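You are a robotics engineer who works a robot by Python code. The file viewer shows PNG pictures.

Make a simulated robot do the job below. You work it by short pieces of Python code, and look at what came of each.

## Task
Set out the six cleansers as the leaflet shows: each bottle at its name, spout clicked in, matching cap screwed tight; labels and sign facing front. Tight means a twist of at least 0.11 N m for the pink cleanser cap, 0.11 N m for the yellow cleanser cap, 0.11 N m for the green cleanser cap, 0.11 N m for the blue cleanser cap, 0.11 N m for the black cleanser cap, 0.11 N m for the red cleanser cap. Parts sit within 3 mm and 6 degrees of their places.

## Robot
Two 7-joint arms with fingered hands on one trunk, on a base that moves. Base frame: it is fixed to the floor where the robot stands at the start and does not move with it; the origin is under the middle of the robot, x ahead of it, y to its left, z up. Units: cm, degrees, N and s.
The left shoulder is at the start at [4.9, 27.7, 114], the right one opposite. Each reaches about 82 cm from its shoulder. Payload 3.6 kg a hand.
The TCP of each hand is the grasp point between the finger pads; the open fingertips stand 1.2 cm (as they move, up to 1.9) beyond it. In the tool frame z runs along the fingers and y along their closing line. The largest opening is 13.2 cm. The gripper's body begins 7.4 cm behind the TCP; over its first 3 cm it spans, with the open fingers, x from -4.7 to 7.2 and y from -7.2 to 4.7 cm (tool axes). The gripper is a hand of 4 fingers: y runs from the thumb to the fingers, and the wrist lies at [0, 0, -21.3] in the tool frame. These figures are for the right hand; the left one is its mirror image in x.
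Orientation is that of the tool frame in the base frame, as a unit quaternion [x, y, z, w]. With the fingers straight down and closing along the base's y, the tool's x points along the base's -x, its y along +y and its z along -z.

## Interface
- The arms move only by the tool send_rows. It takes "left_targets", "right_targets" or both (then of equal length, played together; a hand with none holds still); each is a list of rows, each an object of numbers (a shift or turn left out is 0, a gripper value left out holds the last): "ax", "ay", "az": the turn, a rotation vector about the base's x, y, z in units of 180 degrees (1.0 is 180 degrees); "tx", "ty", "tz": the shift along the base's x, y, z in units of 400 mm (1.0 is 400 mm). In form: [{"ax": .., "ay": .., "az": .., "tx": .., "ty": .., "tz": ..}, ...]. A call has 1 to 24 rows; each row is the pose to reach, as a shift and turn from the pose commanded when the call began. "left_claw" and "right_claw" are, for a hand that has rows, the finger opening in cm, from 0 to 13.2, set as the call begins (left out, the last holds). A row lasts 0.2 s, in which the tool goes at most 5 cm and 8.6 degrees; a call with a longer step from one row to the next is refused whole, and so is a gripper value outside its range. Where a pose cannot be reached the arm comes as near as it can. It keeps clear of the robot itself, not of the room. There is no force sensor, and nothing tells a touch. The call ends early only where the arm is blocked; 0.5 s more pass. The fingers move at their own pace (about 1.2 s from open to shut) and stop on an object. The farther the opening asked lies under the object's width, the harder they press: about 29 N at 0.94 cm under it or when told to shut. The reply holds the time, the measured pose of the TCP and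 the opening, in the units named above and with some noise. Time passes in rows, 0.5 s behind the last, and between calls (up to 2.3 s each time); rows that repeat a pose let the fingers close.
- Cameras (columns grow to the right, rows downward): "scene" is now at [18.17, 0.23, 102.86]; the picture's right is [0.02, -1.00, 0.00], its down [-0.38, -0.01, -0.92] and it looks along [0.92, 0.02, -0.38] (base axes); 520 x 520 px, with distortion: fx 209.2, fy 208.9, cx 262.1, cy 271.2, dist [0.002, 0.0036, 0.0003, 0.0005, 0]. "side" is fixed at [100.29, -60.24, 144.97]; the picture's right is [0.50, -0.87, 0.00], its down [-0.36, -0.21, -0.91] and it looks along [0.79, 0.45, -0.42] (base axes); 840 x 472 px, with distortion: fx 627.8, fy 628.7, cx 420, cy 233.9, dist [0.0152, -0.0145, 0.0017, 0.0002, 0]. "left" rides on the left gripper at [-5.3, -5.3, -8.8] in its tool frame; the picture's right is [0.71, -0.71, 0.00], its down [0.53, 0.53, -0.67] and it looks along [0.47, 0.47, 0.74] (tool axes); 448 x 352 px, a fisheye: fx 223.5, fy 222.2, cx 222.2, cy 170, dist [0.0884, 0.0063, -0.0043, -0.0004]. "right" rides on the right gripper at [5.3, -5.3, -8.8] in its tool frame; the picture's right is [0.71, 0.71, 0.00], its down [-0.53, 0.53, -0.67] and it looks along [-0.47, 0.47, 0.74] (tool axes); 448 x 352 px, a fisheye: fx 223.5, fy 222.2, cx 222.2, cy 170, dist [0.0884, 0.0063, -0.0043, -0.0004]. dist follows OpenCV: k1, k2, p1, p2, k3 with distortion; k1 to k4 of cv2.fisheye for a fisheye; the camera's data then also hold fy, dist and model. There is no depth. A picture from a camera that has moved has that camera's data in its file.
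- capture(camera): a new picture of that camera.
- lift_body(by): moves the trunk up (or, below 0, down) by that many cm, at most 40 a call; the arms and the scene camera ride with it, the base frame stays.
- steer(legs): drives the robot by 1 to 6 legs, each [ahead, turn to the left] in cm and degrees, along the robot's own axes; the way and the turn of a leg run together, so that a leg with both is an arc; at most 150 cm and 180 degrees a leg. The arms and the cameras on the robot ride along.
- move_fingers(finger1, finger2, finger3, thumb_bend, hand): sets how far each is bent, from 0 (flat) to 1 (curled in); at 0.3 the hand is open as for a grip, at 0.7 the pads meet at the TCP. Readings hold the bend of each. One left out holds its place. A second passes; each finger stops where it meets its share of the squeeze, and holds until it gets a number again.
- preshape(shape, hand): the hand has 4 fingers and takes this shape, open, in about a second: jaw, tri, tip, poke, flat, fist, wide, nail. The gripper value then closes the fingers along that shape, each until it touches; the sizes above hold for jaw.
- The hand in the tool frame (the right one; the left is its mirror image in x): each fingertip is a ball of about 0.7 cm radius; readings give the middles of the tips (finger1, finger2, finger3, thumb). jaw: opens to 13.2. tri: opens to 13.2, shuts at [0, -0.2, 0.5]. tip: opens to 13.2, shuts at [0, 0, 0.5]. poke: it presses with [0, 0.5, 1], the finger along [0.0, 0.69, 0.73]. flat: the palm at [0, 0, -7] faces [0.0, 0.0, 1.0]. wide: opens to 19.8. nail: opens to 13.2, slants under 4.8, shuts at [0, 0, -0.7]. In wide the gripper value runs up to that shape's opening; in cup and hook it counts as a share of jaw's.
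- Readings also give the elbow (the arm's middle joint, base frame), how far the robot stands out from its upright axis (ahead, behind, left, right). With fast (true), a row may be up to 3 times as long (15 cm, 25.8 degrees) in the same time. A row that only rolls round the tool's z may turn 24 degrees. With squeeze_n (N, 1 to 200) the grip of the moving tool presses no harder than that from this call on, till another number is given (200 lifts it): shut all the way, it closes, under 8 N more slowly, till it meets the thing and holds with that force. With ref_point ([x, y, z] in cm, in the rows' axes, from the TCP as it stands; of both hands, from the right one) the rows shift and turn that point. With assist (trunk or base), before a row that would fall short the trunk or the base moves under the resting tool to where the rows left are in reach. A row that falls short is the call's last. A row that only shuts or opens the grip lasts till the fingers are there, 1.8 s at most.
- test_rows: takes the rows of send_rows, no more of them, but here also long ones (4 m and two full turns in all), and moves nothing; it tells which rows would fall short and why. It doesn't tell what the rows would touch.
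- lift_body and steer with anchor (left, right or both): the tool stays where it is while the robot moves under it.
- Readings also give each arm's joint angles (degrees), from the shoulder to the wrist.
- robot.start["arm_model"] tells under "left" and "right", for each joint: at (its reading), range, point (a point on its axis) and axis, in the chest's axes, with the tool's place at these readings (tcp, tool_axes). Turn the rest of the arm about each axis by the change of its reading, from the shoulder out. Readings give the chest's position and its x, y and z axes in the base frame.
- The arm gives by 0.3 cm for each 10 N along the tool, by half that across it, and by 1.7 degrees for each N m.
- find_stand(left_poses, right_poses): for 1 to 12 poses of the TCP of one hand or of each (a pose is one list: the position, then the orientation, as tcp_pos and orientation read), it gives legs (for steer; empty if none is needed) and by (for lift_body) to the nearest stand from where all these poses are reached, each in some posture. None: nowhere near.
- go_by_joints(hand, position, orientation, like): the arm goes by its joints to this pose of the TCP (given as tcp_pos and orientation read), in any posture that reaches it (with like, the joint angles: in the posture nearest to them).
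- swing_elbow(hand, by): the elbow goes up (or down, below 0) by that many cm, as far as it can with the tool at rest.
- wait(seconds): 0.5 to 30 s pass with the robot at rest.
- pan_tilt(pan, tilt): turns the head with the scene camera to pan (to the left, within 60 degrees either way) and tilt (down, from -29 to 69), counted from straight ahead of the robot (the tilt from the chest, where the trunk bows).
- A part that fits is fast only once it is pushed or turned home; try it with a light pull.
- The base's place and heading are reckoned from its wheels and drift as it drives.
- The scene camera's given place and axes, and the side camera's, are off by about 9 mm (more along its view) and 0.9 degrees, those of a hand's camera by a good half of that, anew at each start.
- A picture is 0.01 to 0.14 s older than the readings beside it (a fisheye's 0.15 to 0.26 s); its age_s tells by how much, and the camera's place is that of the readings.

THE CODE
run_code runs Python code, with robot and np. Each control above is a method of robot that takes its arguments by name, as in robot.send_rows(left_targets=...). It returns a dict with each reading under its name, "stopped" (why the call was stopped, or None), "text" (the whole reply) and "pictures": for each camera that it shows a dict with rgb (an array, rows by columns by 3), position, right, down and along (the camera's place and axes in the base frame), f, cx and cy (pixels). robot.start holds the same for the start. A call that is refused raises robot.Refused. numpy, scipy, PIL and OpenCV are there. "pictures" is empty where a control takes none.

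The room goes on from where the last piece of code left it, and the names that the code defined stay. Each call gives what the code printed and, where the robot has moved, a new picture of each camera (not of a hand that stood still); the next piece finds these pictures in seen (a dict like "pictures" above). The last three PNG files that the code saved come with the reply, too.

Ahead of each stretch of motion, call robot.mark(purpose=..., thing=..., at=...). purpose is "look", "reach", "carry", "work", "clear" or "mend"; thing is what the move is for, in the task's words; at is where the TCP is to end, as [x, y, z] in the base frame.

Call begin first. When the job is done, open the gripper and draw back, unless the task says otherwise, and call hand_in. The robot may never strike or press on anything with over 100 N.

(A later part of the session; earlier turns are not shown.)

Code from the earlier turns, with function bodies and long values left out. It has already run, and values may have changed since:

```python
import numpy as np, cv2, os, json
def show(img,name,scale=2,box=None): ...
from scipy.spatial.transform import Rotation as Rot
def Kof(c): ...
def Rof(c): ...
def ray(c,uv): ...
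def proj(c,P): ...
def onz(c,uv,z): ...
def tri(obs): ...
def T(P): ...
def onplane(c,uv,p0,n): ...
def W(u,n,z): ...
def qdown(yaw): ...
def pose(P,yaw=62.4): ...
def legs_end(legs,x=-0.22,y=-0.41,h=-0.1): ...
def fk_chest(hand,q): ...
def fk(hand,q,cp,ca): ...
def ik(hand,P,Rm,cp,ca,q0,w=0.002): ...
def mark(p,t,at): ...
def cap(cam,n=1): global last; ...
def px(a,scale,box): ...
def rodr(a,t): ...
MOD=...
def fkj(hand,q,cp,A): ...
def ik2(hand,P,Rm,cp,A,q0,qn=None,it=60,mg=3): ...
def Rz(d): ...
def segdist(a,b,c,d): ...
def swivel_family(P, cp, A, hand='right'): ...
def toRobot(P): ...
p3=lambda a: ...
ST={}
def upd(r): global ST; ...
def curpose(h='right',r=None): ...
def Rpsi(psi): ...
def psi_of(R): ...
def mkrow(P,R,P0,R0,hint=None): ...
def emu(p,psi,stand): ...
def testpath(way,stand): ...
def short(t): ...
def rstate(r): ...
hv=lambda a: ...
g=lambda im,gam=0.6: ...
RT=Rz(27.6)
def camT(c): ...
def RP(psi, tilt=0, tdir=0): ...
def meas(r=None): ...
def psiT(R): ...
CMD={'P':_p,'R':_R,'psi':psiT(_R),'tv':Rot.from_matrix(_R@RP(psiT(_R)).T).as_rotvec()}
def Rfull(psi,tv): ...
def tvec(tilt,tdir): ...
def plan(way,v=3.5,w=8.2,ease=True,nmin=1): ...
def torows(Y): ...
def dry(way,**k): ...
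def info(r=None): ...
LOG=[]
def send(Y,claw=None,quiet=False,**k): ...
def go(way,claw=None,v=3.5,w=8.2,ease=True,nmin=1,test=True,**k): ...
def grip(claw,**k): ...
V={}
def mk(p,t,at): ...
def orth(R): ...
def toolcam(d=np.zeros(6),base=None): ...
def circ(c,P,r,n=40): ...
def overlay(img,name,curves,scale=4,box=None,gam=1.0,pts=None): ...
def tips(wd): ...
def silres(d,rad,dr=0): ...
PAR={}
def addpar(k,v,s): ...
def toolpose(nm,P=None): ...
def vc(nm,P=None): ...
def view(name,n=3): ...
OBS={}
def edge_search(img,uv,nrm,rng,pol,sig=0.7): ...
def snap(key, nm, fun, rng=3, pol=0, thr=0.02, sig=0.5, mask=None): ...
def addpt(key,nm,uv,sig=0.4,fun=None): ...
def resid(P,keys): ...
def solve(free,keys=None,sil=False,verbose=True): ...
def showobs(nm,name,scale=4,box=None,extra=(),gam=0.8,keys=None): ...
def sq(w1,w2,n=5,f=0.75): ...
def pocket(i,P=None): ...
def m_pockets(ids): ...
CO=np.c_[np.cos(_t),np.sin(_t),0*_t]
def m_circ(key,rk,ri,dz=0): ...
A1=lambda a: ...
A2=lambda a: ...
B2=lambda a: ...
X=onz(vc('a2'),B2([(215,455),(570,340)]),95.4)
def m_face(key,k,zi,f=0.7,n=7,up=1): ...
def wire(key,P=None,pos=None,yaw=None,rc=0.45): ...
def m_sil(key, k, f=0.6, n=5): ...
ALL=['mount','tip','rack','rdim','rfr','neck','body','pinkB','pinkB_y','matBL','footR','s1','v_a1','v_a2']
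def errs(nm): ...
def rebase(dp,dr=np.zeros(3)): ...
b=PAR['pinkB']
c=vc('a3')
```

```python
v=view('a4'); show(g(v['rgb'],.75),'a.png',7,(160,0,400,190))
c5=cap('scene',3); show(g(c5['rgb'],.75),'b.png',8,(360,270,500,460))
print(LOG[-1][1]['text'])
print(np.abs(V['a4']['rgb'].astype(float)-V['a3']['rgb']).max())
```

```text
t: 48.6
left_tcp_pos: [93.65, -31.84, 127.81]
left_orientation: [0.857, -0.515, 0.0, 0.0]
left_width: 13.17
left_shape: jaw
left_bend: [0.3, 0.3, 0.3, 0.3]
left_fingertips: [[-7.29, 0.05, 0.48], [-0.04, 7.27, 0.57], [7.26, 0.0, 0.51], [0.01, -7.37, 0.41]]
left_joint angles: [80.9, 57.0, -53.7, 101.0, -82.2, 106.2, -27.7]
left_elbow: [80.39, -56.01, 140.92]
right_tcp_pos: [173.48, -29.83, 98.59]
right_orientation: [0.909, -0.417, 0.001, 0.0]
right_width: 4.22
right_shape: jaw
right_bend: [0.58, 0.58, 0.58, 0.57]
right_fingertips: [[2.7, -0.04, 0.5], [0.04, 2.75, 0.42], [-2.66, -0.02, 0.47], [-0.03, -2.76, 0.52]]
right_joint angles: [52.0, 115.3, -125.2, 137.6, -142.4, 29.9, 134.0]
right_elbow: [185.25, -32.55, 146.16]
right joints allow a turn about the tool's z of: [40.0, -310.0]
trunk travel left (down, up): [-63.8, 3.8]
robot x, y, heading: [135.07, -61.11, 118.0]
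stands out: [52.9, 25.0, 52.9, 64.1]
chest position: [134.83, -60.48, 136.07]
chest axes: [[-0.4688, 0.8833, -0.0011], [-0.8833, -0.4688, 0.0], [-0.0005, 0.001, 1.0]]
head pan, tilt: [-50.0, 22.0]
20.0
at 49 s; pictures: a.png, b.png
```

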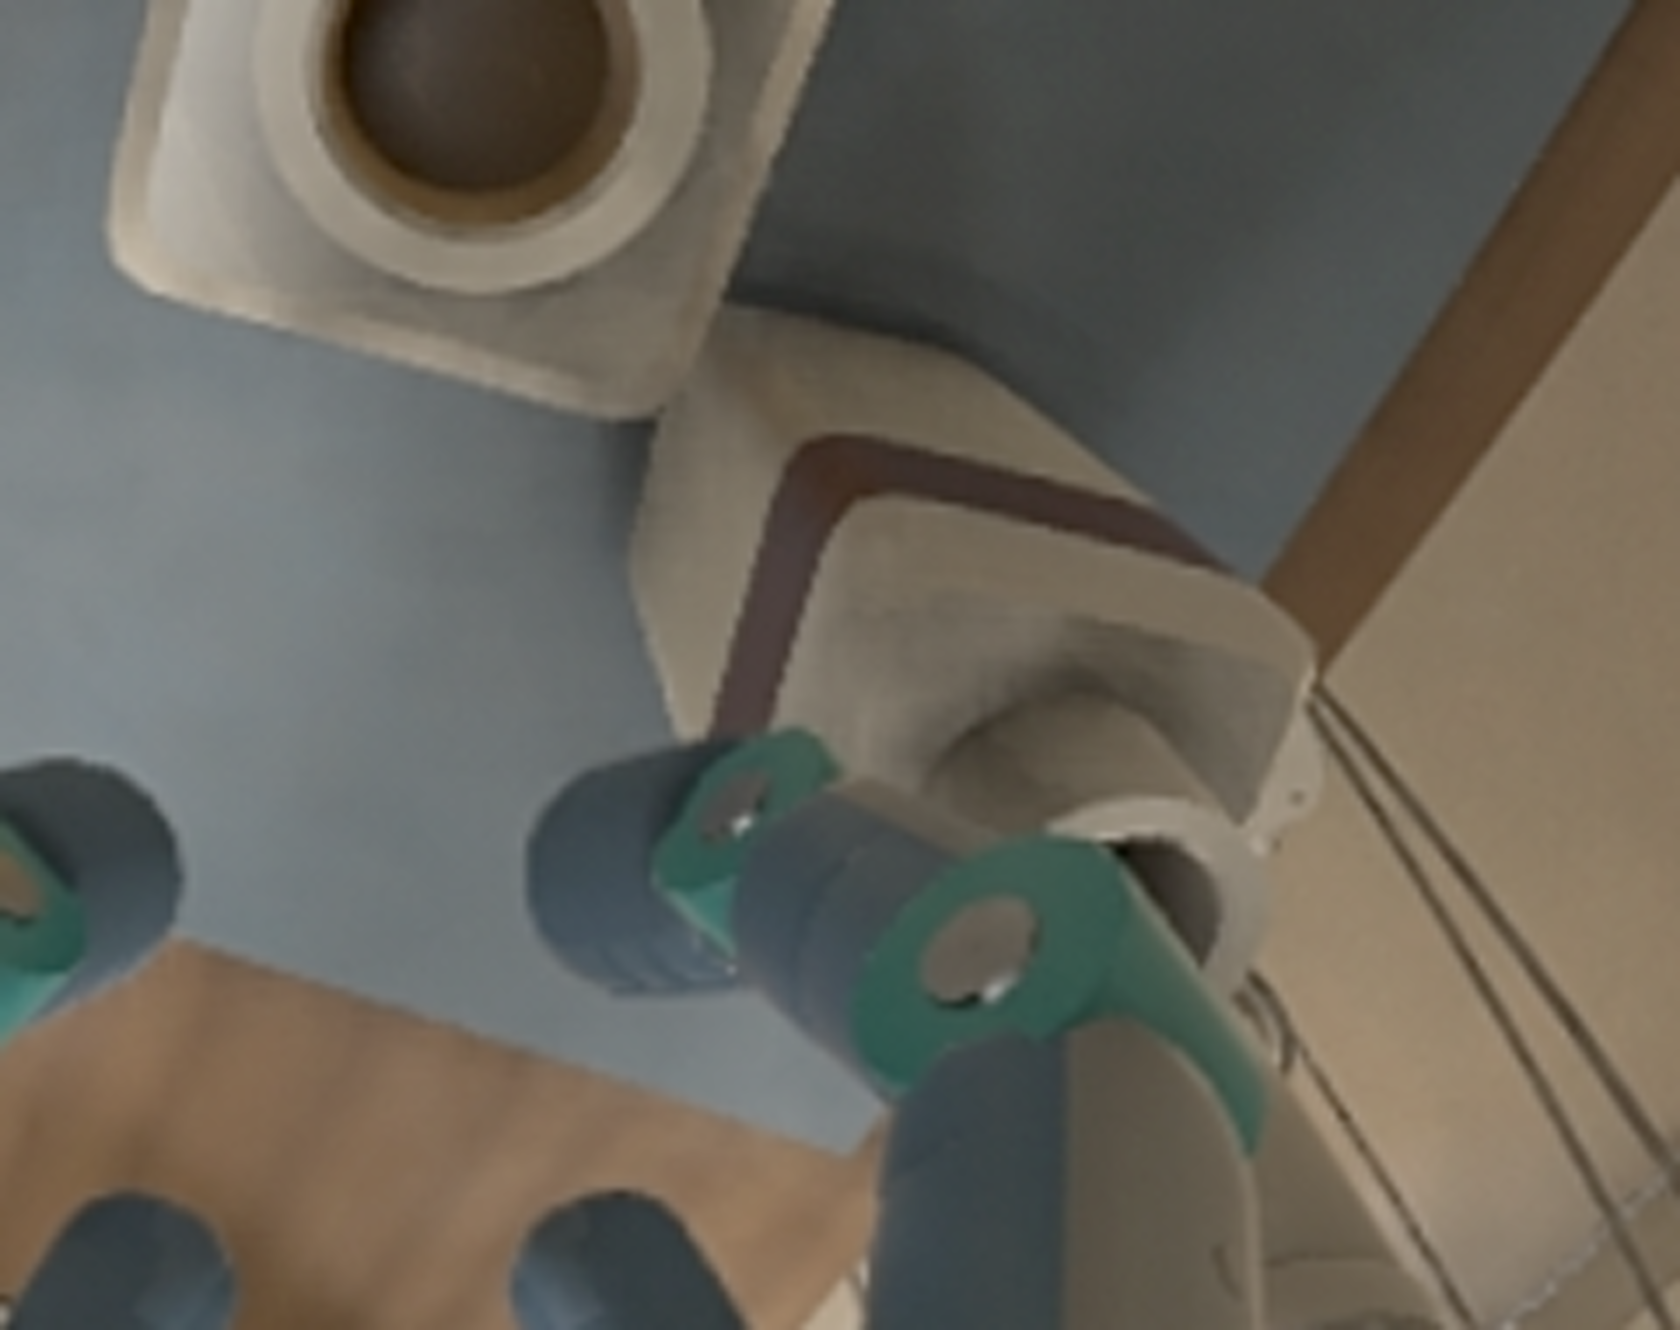

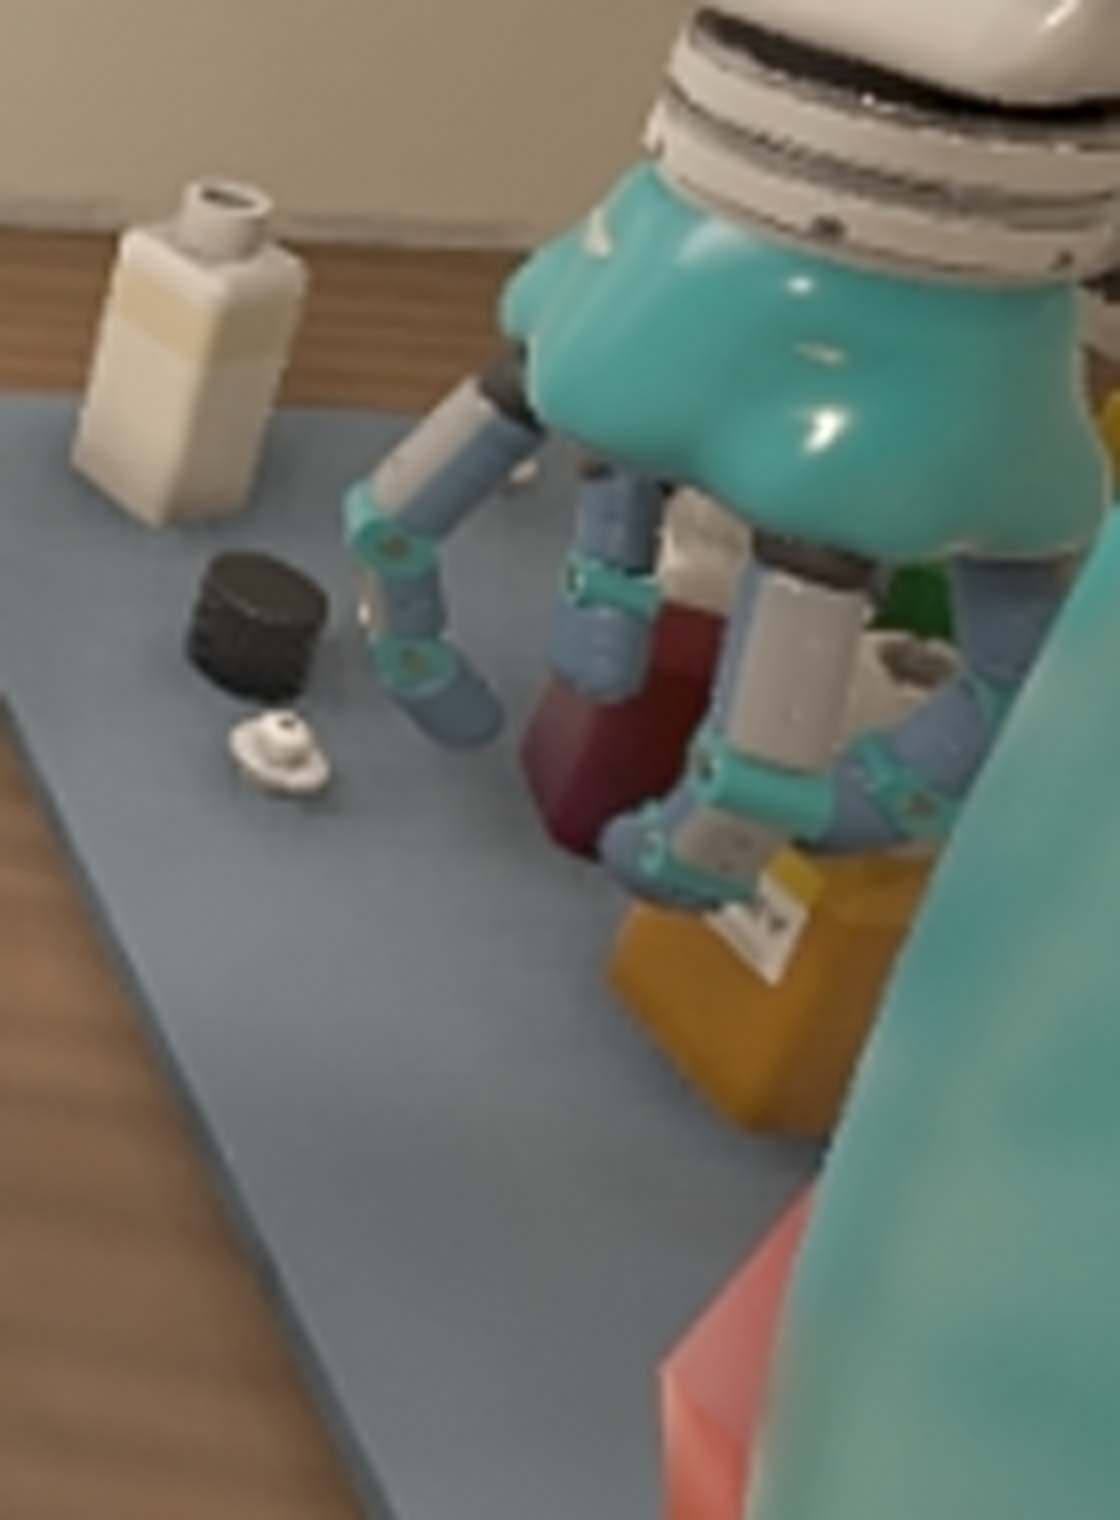

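```python
A4=lambda a:px(a,7,(160,0))
c=vc('a4')
print('band top',onz(c,A4([(775,735),(830,560),(900,493),(1200,565)]),98.9-3.0))
print('band bot',onz(c,A4([(712,735),(778,500),(870,436),(1150,505)]),98.9-5.0))
print('bottom',onz(c,A4([(730,302),(940,345),(630,540),(655,420)]),86.6))
print('neck',onz(c,A4([(1140,797),(1268,900),(1050,825),(1245,985)]),98.9))
print('s1',onz(c,(114.5,59.5),PAR['s1'][2]),PAR['s1'])
print('yel',onz(c,A4((480,60)),98.9),onz(vc('a2'),A2((1087,20)),98.9))
```

```text
band top [[-40.53  13.27  95.9 ]
 [-39.02  13.63  95.9 ]
 [-38.31  13.41  95.9 ]
 [-37.64  10.88  95.9 ]]
band bot [[-41.44  13.03  93.9 ]
 [-39.14  13.6   93.9 ]
 [-38.27  13.15  93.9 ]
 [-37.58  10.47  93.9 ]]
bottom [[-38.39  13.15  86.6 ]
 [-37.62  10.4   86.6 ]
 [-41.83  12.86  86.6 ]
 [-40.2   13.31  86.6 ]]
neck [[-38.85  12.05  98.9 ]
 [-39.06  10.67  98.9 ]
 [-39.3   12.49  98.9 ]
 [-39.69  10.34  98.9 ]]
s1 [-43.96  24.73  88.92] [-44.28  25.23  88.92]
yel [-36.79  17.66  98.9 ] [-36.83  17.71  98.9 ]
at 49 s; pictures: none, as the robot has not moved
```

```python
# keep the old fit under another name, fit the new place
addpar('pk2',[-39.85,11.0,98.9],[2,2,0.03]); addpar('pk2_y',[194],20)
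for it in range(3):
    for k,fc in ((2,'a'),(3,'b')):
        snap('p1'+fc,'a4',m_face('pk2',k,1,0.6),3 if it==0 else 1.5,+1,thr=.01,mask=lambda uv,X,O,c:uv[:,1]<103)
        snap('p2'+fc,'a4',m_face('pk2',k,2,0.6),3 if it==0 else 1.5,-1,thr=.01,mask=lambda uv,X,O,c:uv[:,1]<103)
    solve(['pk2','pk2_y'],[k for k in OBS if k[0]=='a4'],verbose=it==2)
c=vc('a4'); overlay(c,'a.png',[proj(c,x) for x in wire('pk2')],7,(230,20,380,160),0.8)
b=PAR['pk2']
mk('mend','pink cleanser bottle',(b[0],b[1],98.55))
z0=ST['chest position'][2]
r=upd(robot.lift_body(by=3.5)); info(); print(r['chest position'],r['trunk travel left (down, up)'])
v=view('a5'); errs('a5')
```

```text
pk2 [-39.901, 10.989, 98.898] +- [0.45, 1.95, 0.03]
  pk2_y [193.2] +- [0.68]
  rms {'a4/p1a': (7, 0.34), 'a4/p2a': (7, 0.43)}
t 49.6 tcp [-43.92  15.61 102.03] psi 203.3 err [-0.02  0.02  3.48] [ 0.  -0.1  0. ] w 4.22 elbow [-32.  19. 150.] q [28, 114, -101, 138, -143, 29, 138] 
[134.71, -60.59, 139.64] [-67.3, 0.3]
a5 cam-cmd [0.02 0.03 3.49] [-0.07 -0.08 -0.01] read-cmd [-0.02  0.02  3.48] [ 0.01 -0.11  0.01]
at 50 s; pictures: scene, right, left, side, a.png
```

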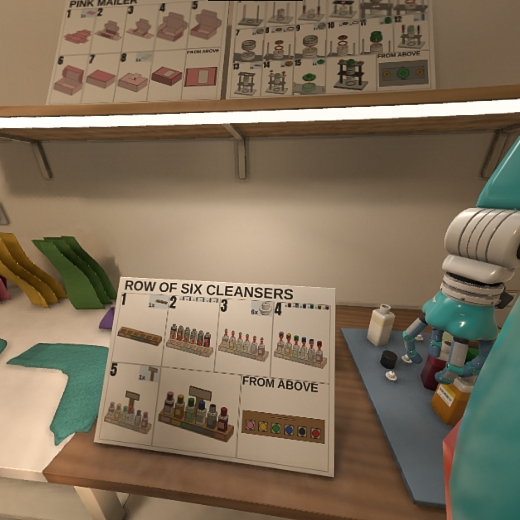

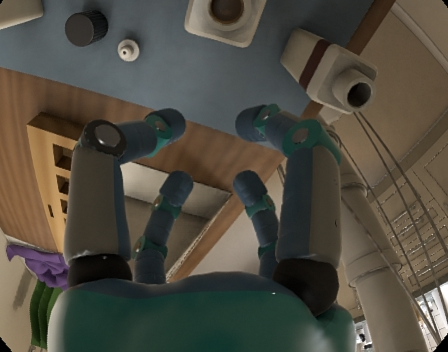

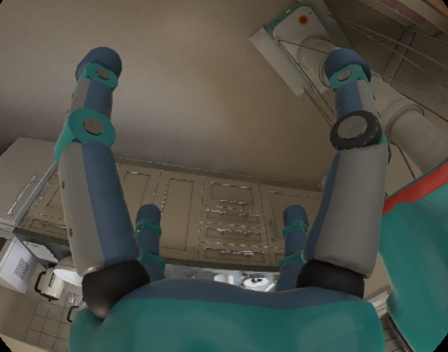

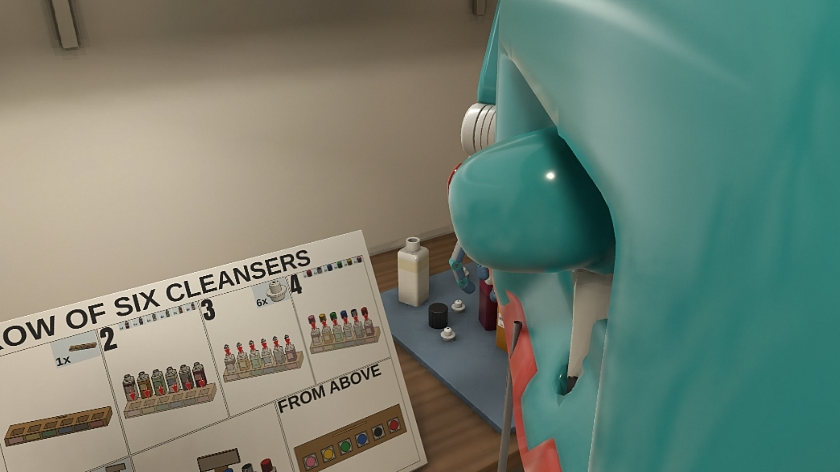

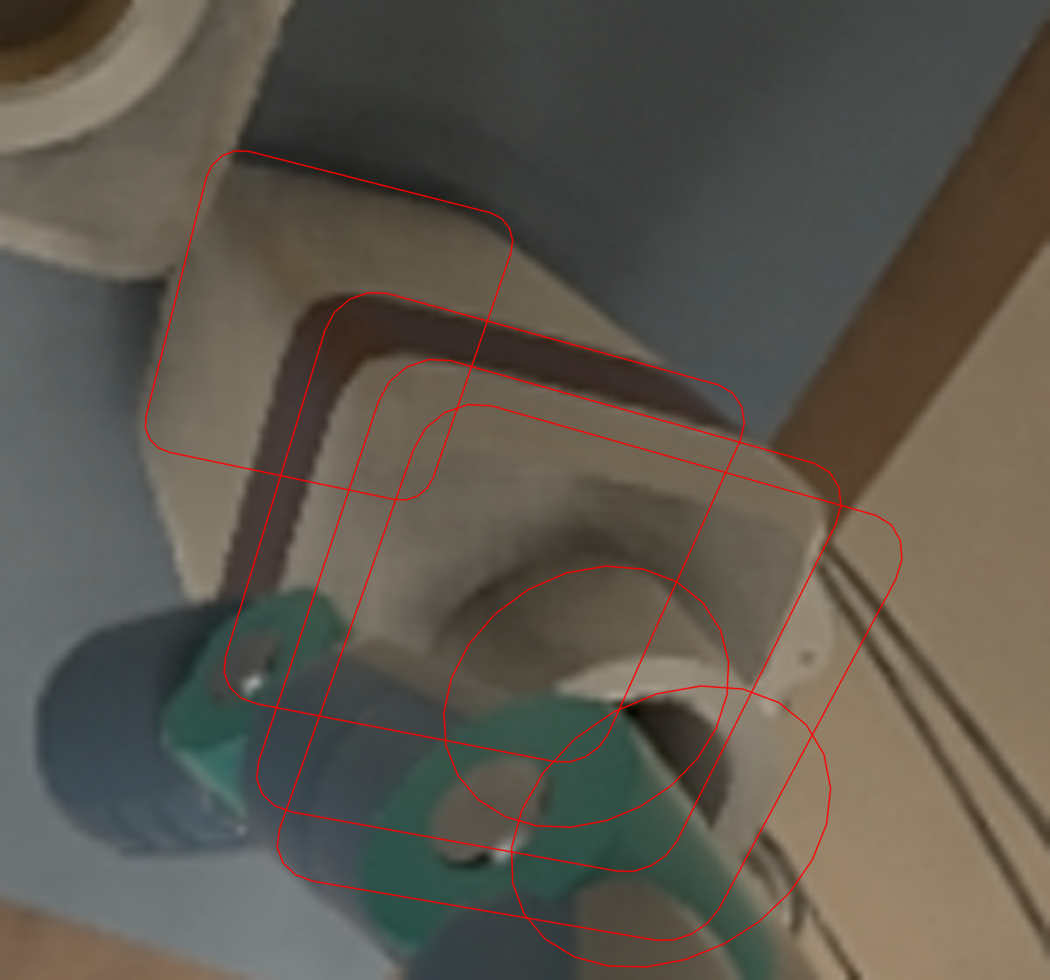

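```python
v=view('a6'); c=vc('a6'); print(v['age_s'],np.abs(V['a6']['rgb'].astype(float)-V['a5']['rgb']).max())
show(g(v['rgb'],.75),'a.png',8,(260,0,420,140))
print(onz(c,(358,95),98.9))
print(open('now.json').read()[:600] if False else '')
```

```text
0.242 7.0
[-37.57   8.47  98.9 ]
at 50 s; pictures: a.png
```

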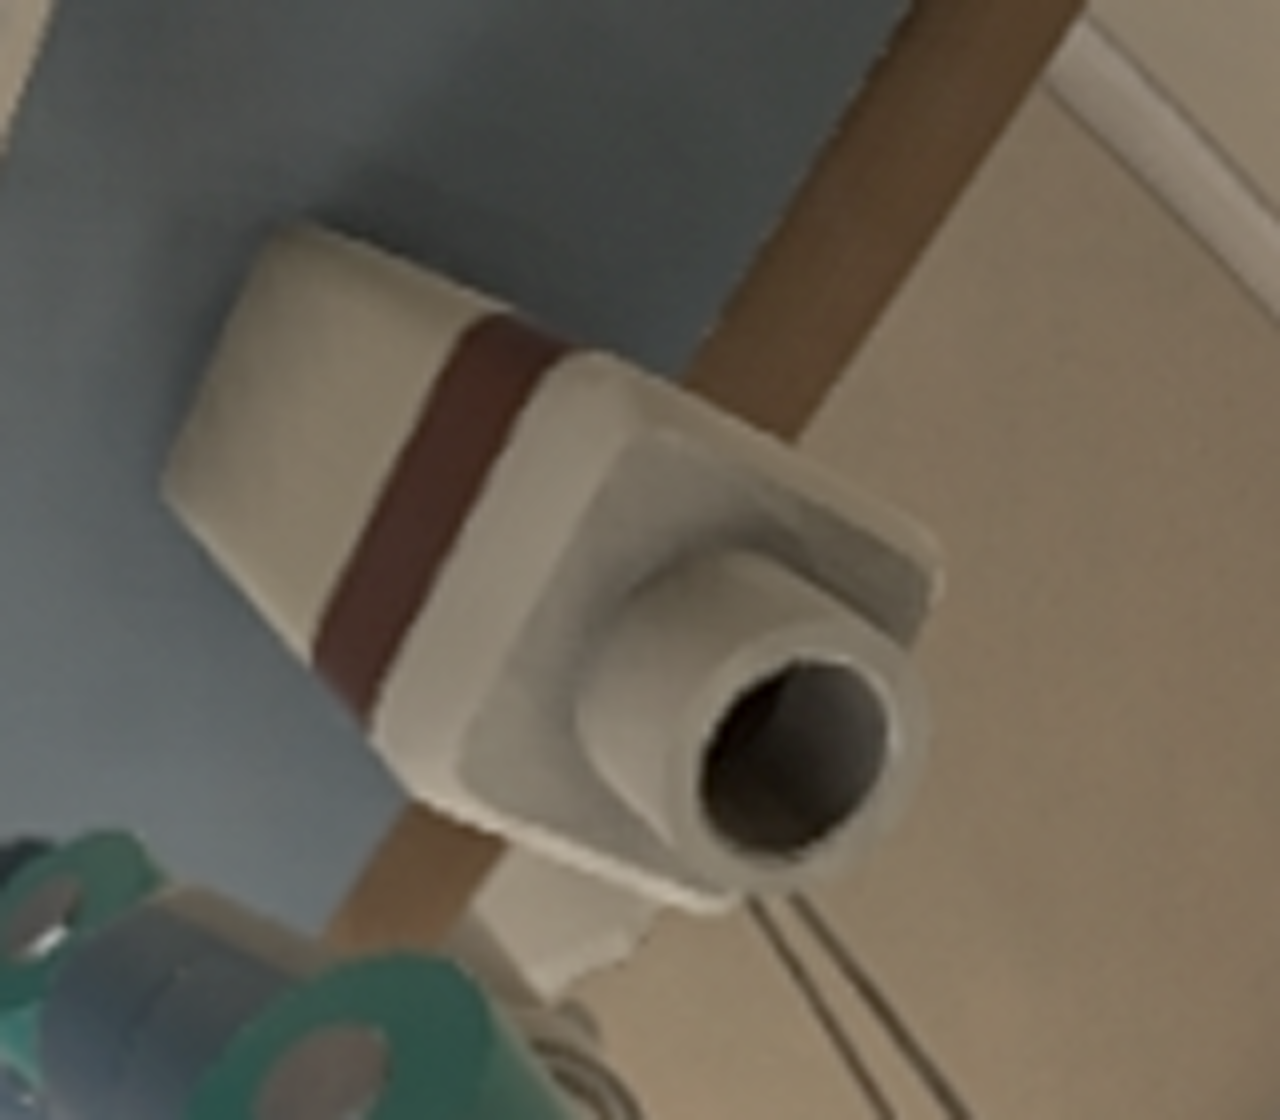

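```python
CMD['P']=CMD['P']+[0,0,3.5]
r=upd(robot.wait(seconds=0.7)); info()
v=view('a7'); errs('a7'); print(np.abs(V['a7']['rgb'].astype(float)-V['a6']['rgb']).max())
for k in [k for k in OBS if k[0]=='a4']: del OBS[k]
c=vc('a7'); A7=lambda a:px(a,8,(260,0))
addpar('pk2',np.r_[onz(c,A7((795,757)),98.9)],[2,2,0.03]); 
X=onz(c,A7([(380,715),(550,375)]),95.9); print(X,np.degrees(np.arctan2(*(X[1]-X[0])[1::-1])))
addpar('pk2_y',[180+np.degrees(np.arctan2(*(X[1]-X[0])[1::-1]))],20)
for it in range(3):
    snap('p1','a7',m_face('pk2',3,1,0.6),3 if it==0 else 1.5,+1,thr=.01); snap('p2','a7',m_face('pk2',3,2,0.6),3 if it==0 else 1.5,-1,thr=.01)
    snap('pi','a7',m_circ('pk2','neck',0),2,+1,thr=0.03)
    solve(['pk2','pk2_y'],[k for k in OBS if k[0]=='a7'],verbose=it==2)
overlay(c,'a.png',[proj(c,x) for x in wire('pk2')],8,(260,0,420,140),0.8);
```

```text
t 50.4 tcp [-43.88  15.6  102.06] psi 203.3 err [0.02 0.01 0.01] [ 0.  -0.1  0. ] w 4.22 elbow [-33.  19. 150.] q [28, 114, -101, 138, -143, 29, 138] 
a7 cam-cmd [0.07 0.03 0.02] [-0.04 -0.09 -0.01] read-cmd [0.02 0.01 0.01] [ 0.01 -0.11  0.01]
103.0
[[-39.35  10.15  95.9 ]
 [-36.    10.55  95.9 ]] 6.778786350516015
  pk2 [-37.494, 8.295, 98.853] +- [0.01, 0.02, 0.03]
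  pk2_y [186.11] +- [0.8]
  rms {'a7/p1': (7, 0.22), 'a7/p2': (7, 0.32), 'a7/pi': (24, 0.59)}
at 50 s; pictures: scene, side, a.png
```

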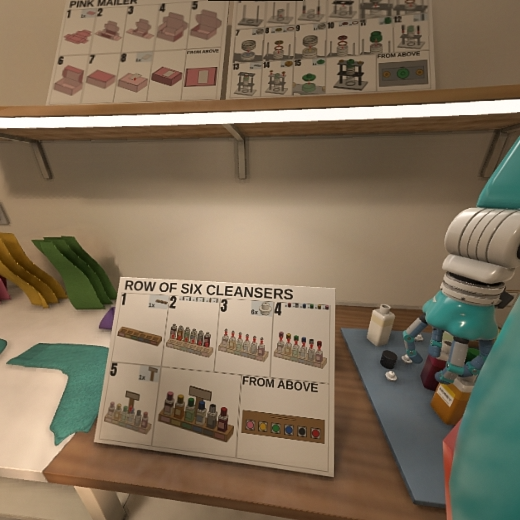

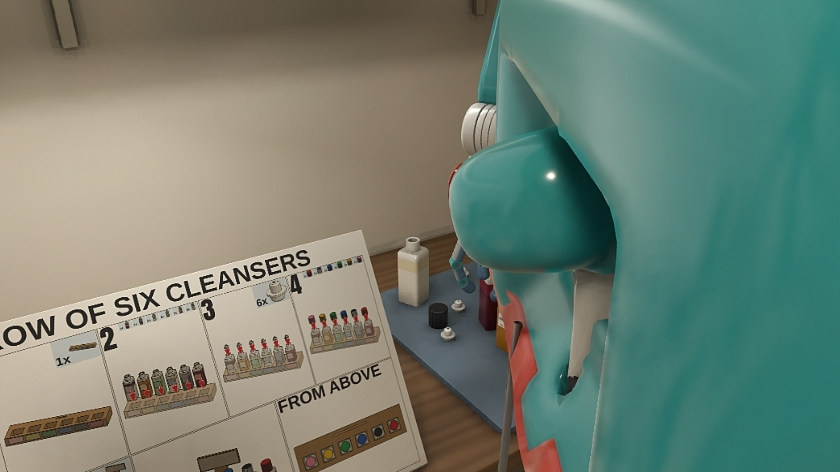

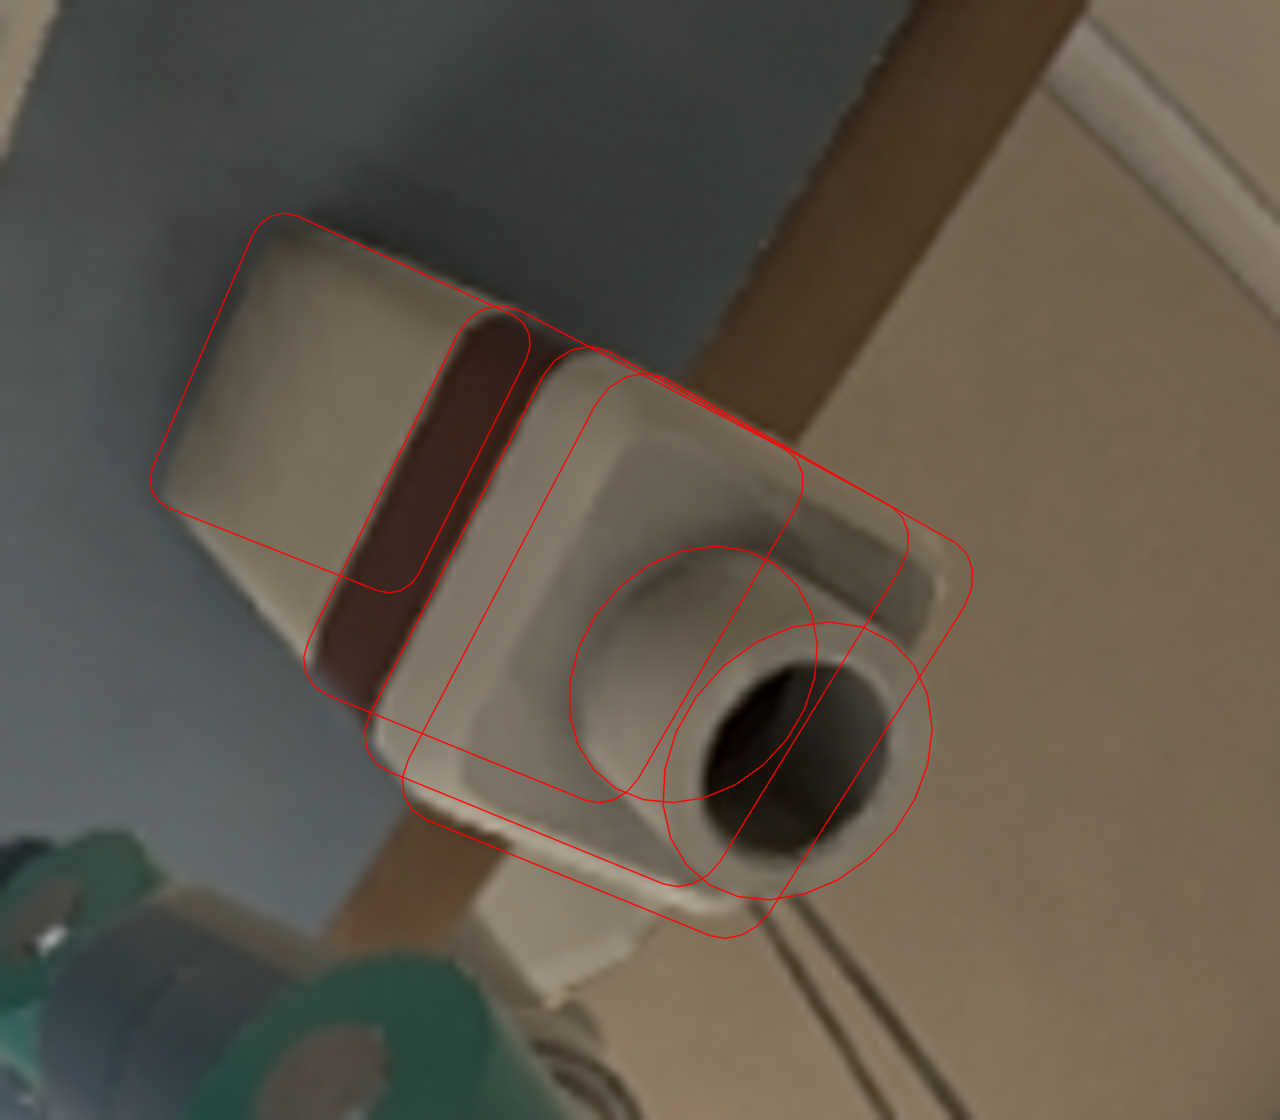

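```python
sv=dict(CMD); CMD.update(LOG[-2][0]); rebase(np.array([0.07,-0.35,0.18]),np.array([.15,-.08,.08]))
b=PAR['pinkB']; Y=plan([(b[0],b[1]+0.3,101.8,201),(b[0],b[1],99.8,203.3),(b[0],b[1],98.55,203.3)],v=2.2); print(Y)
for row in torows(Y): print({k:round(v,4) for k,v in row.items()})
CMD.update(sv); print(CMD['P'],CMD['psi'])
qa=np.array(LOG[-2][1]['right_joint angles']); qb=np.array(LOG[-1][1]['right_joint angles']); print(qa,qb)
cp=T(LOG[-1][1]['chest position']); A=RT@np.array(LOG[-1][1]['chest axes']).T
for f in np.linspace(0,1,5):
    p,R,pts,J=fkj('right',qa+(qb-qa)*f,cp,A); print(f,p,R[:,2])
print(J[:3]*np.pi/180)
```

```text
[[-44.13  16.63 104.59 190.05   0.    -0.     0.  ]
 [-43.96  16.19 103.14 197.26   0.    -0.     0.  ]
 [-43.9   15.78 101.25 201.95   0.     0.     0.  ]
 [-43.9   15.59  99.32 203.3    0.     0.     0.  ]
 [-43.9   15.59  98.55 203.3    0.     0.     0.  ]]
{'tx': -0.0004, 'ty': -0.0061, 'tz': -0.0148, 'ax': -0.0002, 'ay': 0.0002, 'az': 0.022}
{'tx': -0.0016, 'ty': -0.0177, 'tz': -0.0511, 'ax': -0.0005, 'ay': 0.0006, 'az': 0.0621}
{'tx': -0.0052, 'ty': -0.0275, 'tz': -0.0983, 'ax': -0.0006, 'ay': 0.0007, 'az': 0.0882}
{'tx': -0.0073, 'ty': -0.0317, 'tz': -0.1464, 'ax': -0.0006, 'ay': 0.0007, 'az': 0.0957}
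{'tx': -0.0073, 'ty': -0.0317, 'tz': -0.1658, 'ax': -0.0006, 'ay': 0.0007, 'az': 0.0957}
[-43.9   15.59 102.05] 203.3
[  53.7  131.  -114.2  143.4 -115.    36.4  124. ] [  52.   115.3 -125.2  137.6 -142.4   29.9  134. ]
0.0 [-44.15  16.94 105.39] [ 0.  0. -1.]
0.25 [-44.    17.   103.67] [ 0.01  0.01 -1.  ]
0.5 [-43.9   16.84 101.97] [ 0.01  0.01 -1.  ]
0.75 [-43.84  16.45 100.31] [ 0.01  0.01 -1.  ]
1.0 [-43.79  15.82  98.69] [ 0.  0. -1.]
[[-0.65  0.37 -0.6  -0.42  0.07  0.34  0.  ]
 [ 0.4   0.33  0.45 -0.72 -0.17  0.14  0.  ]
 [ 0.12  0.24  0.13  0.15 -0.    0.    0.  ]]
at 50 s; pictures: none, as the robot has not moved
```

```python
b=PAR['pk2']
mk('mend','pink cleanser bottle',(b[0],b[1],98.55))
go([(b[0],b[1],102.05,186.1)],claw=5.8,v=1.0,w=3)
v=view('a8'); errs('a8'); c=vc('a8')
overlay(c,'a.png',[proj(c,x) for x in wire('pk2')],7,(140,30,300,190),0.8);
print(dry([(b[0],b[1],98.55)],v=0.6))
```

```text
Traceback (most recent call last):
  File "code46", line 4, in <module>
    go([(b[0],b[1],102.05,186.1)],claw=5.8,v=1.0,w=3)
    ~~^^^^^^^^^^^^^^^^^^^^^^^^^^^^^^^^^^^^^^^^^^^^^^^
  File "code29", line 64, in go
    if not t.startswith('every'): raise RuntimeError(t)
                                  ^^^^^^^^^^^^^^^^^^^^^
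RuntimeError: right hand would fall short: row 9, 10, 11, 12 (row 9: joint 3, 5 at its end (1 is at the shoulder); short by 1.0 cm and 2.0 degrees; another posture of the arm reaches the last pose; with assist the robot looks for a place from which the rows are in reach)
at 50 s; pictures: scene, side
```

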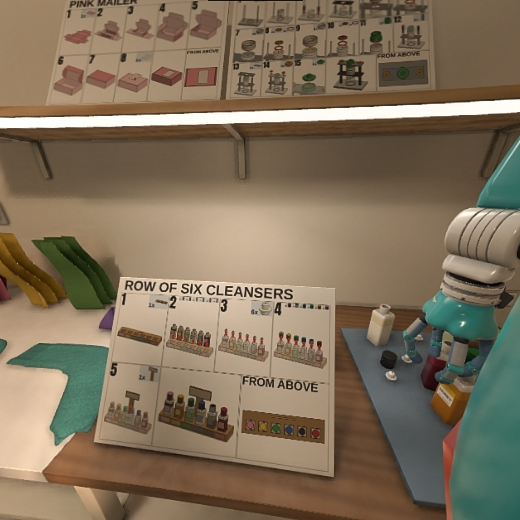

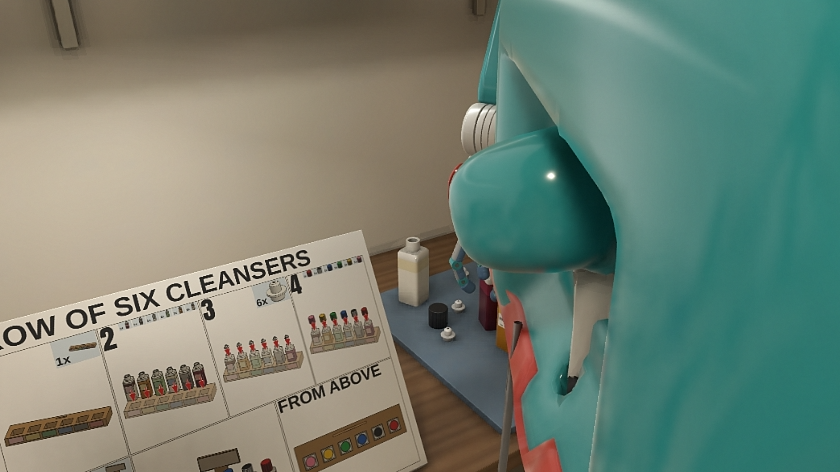

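```python
def chestT(r=None):
    r=r or ST; return T(r['chest position']),RT@np.array(r['chest axes']).T
def manifold(P,R,q0,cp=None,A=None,steps=60,ds=4.0):
    if cp is None: cp,A=chestT()
    m=MOD['right']; out=[]
    def corr(q):
        for k in range(30):
            p,Rr,pts,J=fkj('right',q,cp,A); e=np.r_[P-p,Rot.from_matrix(R@Rr.T).as_rotvec()*30]
            if np.linalg.norm(e)<0.02: break
            d=np.degrees(J.T@np.linalg.solve(J@J.T+0.05*np.eye(6),e)); q=q+d*min(1,10/np.abs(d).max())
        return q,np.linalg.norm(e),pts,J
    qs,e,pts,J=corr(np.array(q0,float))
    for sg in (1,-1):
        q=qs.copy(); nprev=None; L=[]
        for i in range(steps):
            q,e,pts,J=corr(q); n=np.linalg.svd(J)[2][-1]
            if nprev is None: n=n*sg
            elif n@nprev<0: n=-n
            nprev=n; L.append((q.copy(),e,pts[3].copy(),(np.minimum(q-m['rg'][:,0],m['rg'][:,1]-q))[:6].min())); q=q+n*ds
        out=L[::-1]+out if sg==-1 else L
    return out
def showman(P,psi,q0,every=6,tv=np.zeros(3),**k):
    for q,e,el,mg in manifold(np.array(P,float),Rfull(psi,tv),q0,**k)[::every]:
        if mg>-8: print('  ',q.round(),'elbow',el.round(),'margin %.0f'%mg,'' if e<.1 else 'BAD')
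q0=ST['right_joint angles']
print('here'); showman(CMD['P'],CMD['psi'],q0,steps=70,ds=5,every=5)
print('hover'); showman([b[0],b[1],102],186,q0,steps=70,ds=5,every=5)
print('grasp'); showman([b[0],b[1],98.5],186,q0,steps=70,ds=5,every=5)
```

```text
here
   [ -63.  126.  -16.  135. -168.   20.  176.] elbow [-40.  22. 151.] margin -4 
   [ -54.  120.  -22.  135. -155.   23.  160.] elbow [-37.  21. 151.] margin 9 
   [ -38.  116.  -35.  136. -148.   25.  149.] elbow [-35.  20. 150.] margin 8 
   [ -21.  115.  -52.  137. -145.   26.  145.] elbow [-34.  20. 150.] margin 7 
   [  -3.  114.  -70.  138. -144.   27.  142.] elbow [-33.  20. 150.] margin 6 
   [  14.  114.  -87.  138. -144.   28.  140.] elbow [-33.  20. 150.] margin 6 
   [  28.  114. -102.  138. -144.   29.  138.] elbow [-33.  19. 150.] margin 6 
   [  46.  114. -119.  138. -144.   29.  136.] elbow [-32.  19. 150.] margin 6 
   [  63.  115. -137.  137. -142.   30.  133.] elbow [-31.  19. 149.] margin 7 
   [  81.  118. -153.  136. -140.   33.  128.] elbow [-30.  17. 149.] margin -6 
hover
grasp
   [ -42.   -9.   49.  137. -152.  104.   44.] elbow [-36. -20. 115.] margin 7 
   [ -52.    1.   38.  137. -146.   96.   58.] elbow [-30. -20. 119.] margin 7 
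   [ -60.   14.   28.  136. -141.   86.   71.] elbow [-24. -17. 124.] margin 6 
   [ -67.   29.   21.  136. -138.   75.   84.] elbow [-20. -12. 129.] margin -1 
   [ -72.   44.   14.  136. -137.   63.   97.] elbow [-17.  -6. 135.] margin -6 
   [ -72.   95.  -13.  136. -166.   33.  163.] elbow [-26.  15. 145.] margin -6
at 50 s; pictures: none, as the robot has not moved
```

```python
def resync(nm=None):
    p,R=meas()
    if nm: 
        p2,R2=toolpose(nm); p=(p+2*p2)/3; R=R2
    CMD['psi']+=((psiT(R)-CMD['psi']+180)%360-180); CMD.update(P=p,R=R,tv=Rot.from_matrix(R@RP(CMD['psi']).T).as_rotvec())
mk('mend','pink cleanser bottle',(b[0],b[1],98.55))
r=upd(robot.steer(legs=[[-3.5,-30]],anchor='right')); rstate(r); info()
v=view('b1'); errs('b1'); c=vc('b1')
overlay(c,'a.png',[proj(c,x) for x in wire('pk2')],4,None,0.8);
```

```text
centre [-63.74 -32.79] phi 116.0 corner [-55.19  -0.59] pivot [-65.06 -30.1 ] None
t 55.5 tcp [-44.45  16.11 102.03] psi 203.7 err [-0.55  0.52 -0.02] [-0.5 -0.1  0.4] w 4.22 elbow [-21.   7. 138.] q [49, 78, -78, 113, -106, 63, 96] 
b1 cam-cmd [-0.67  0.43  0.11] [-0.35 -0.09  0.43] read-cmd [-0.55  0.52 -0.02] [-0.45 -0.14  0.37]
at 56 s; pictures: scene, right, left, side, a.png
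```

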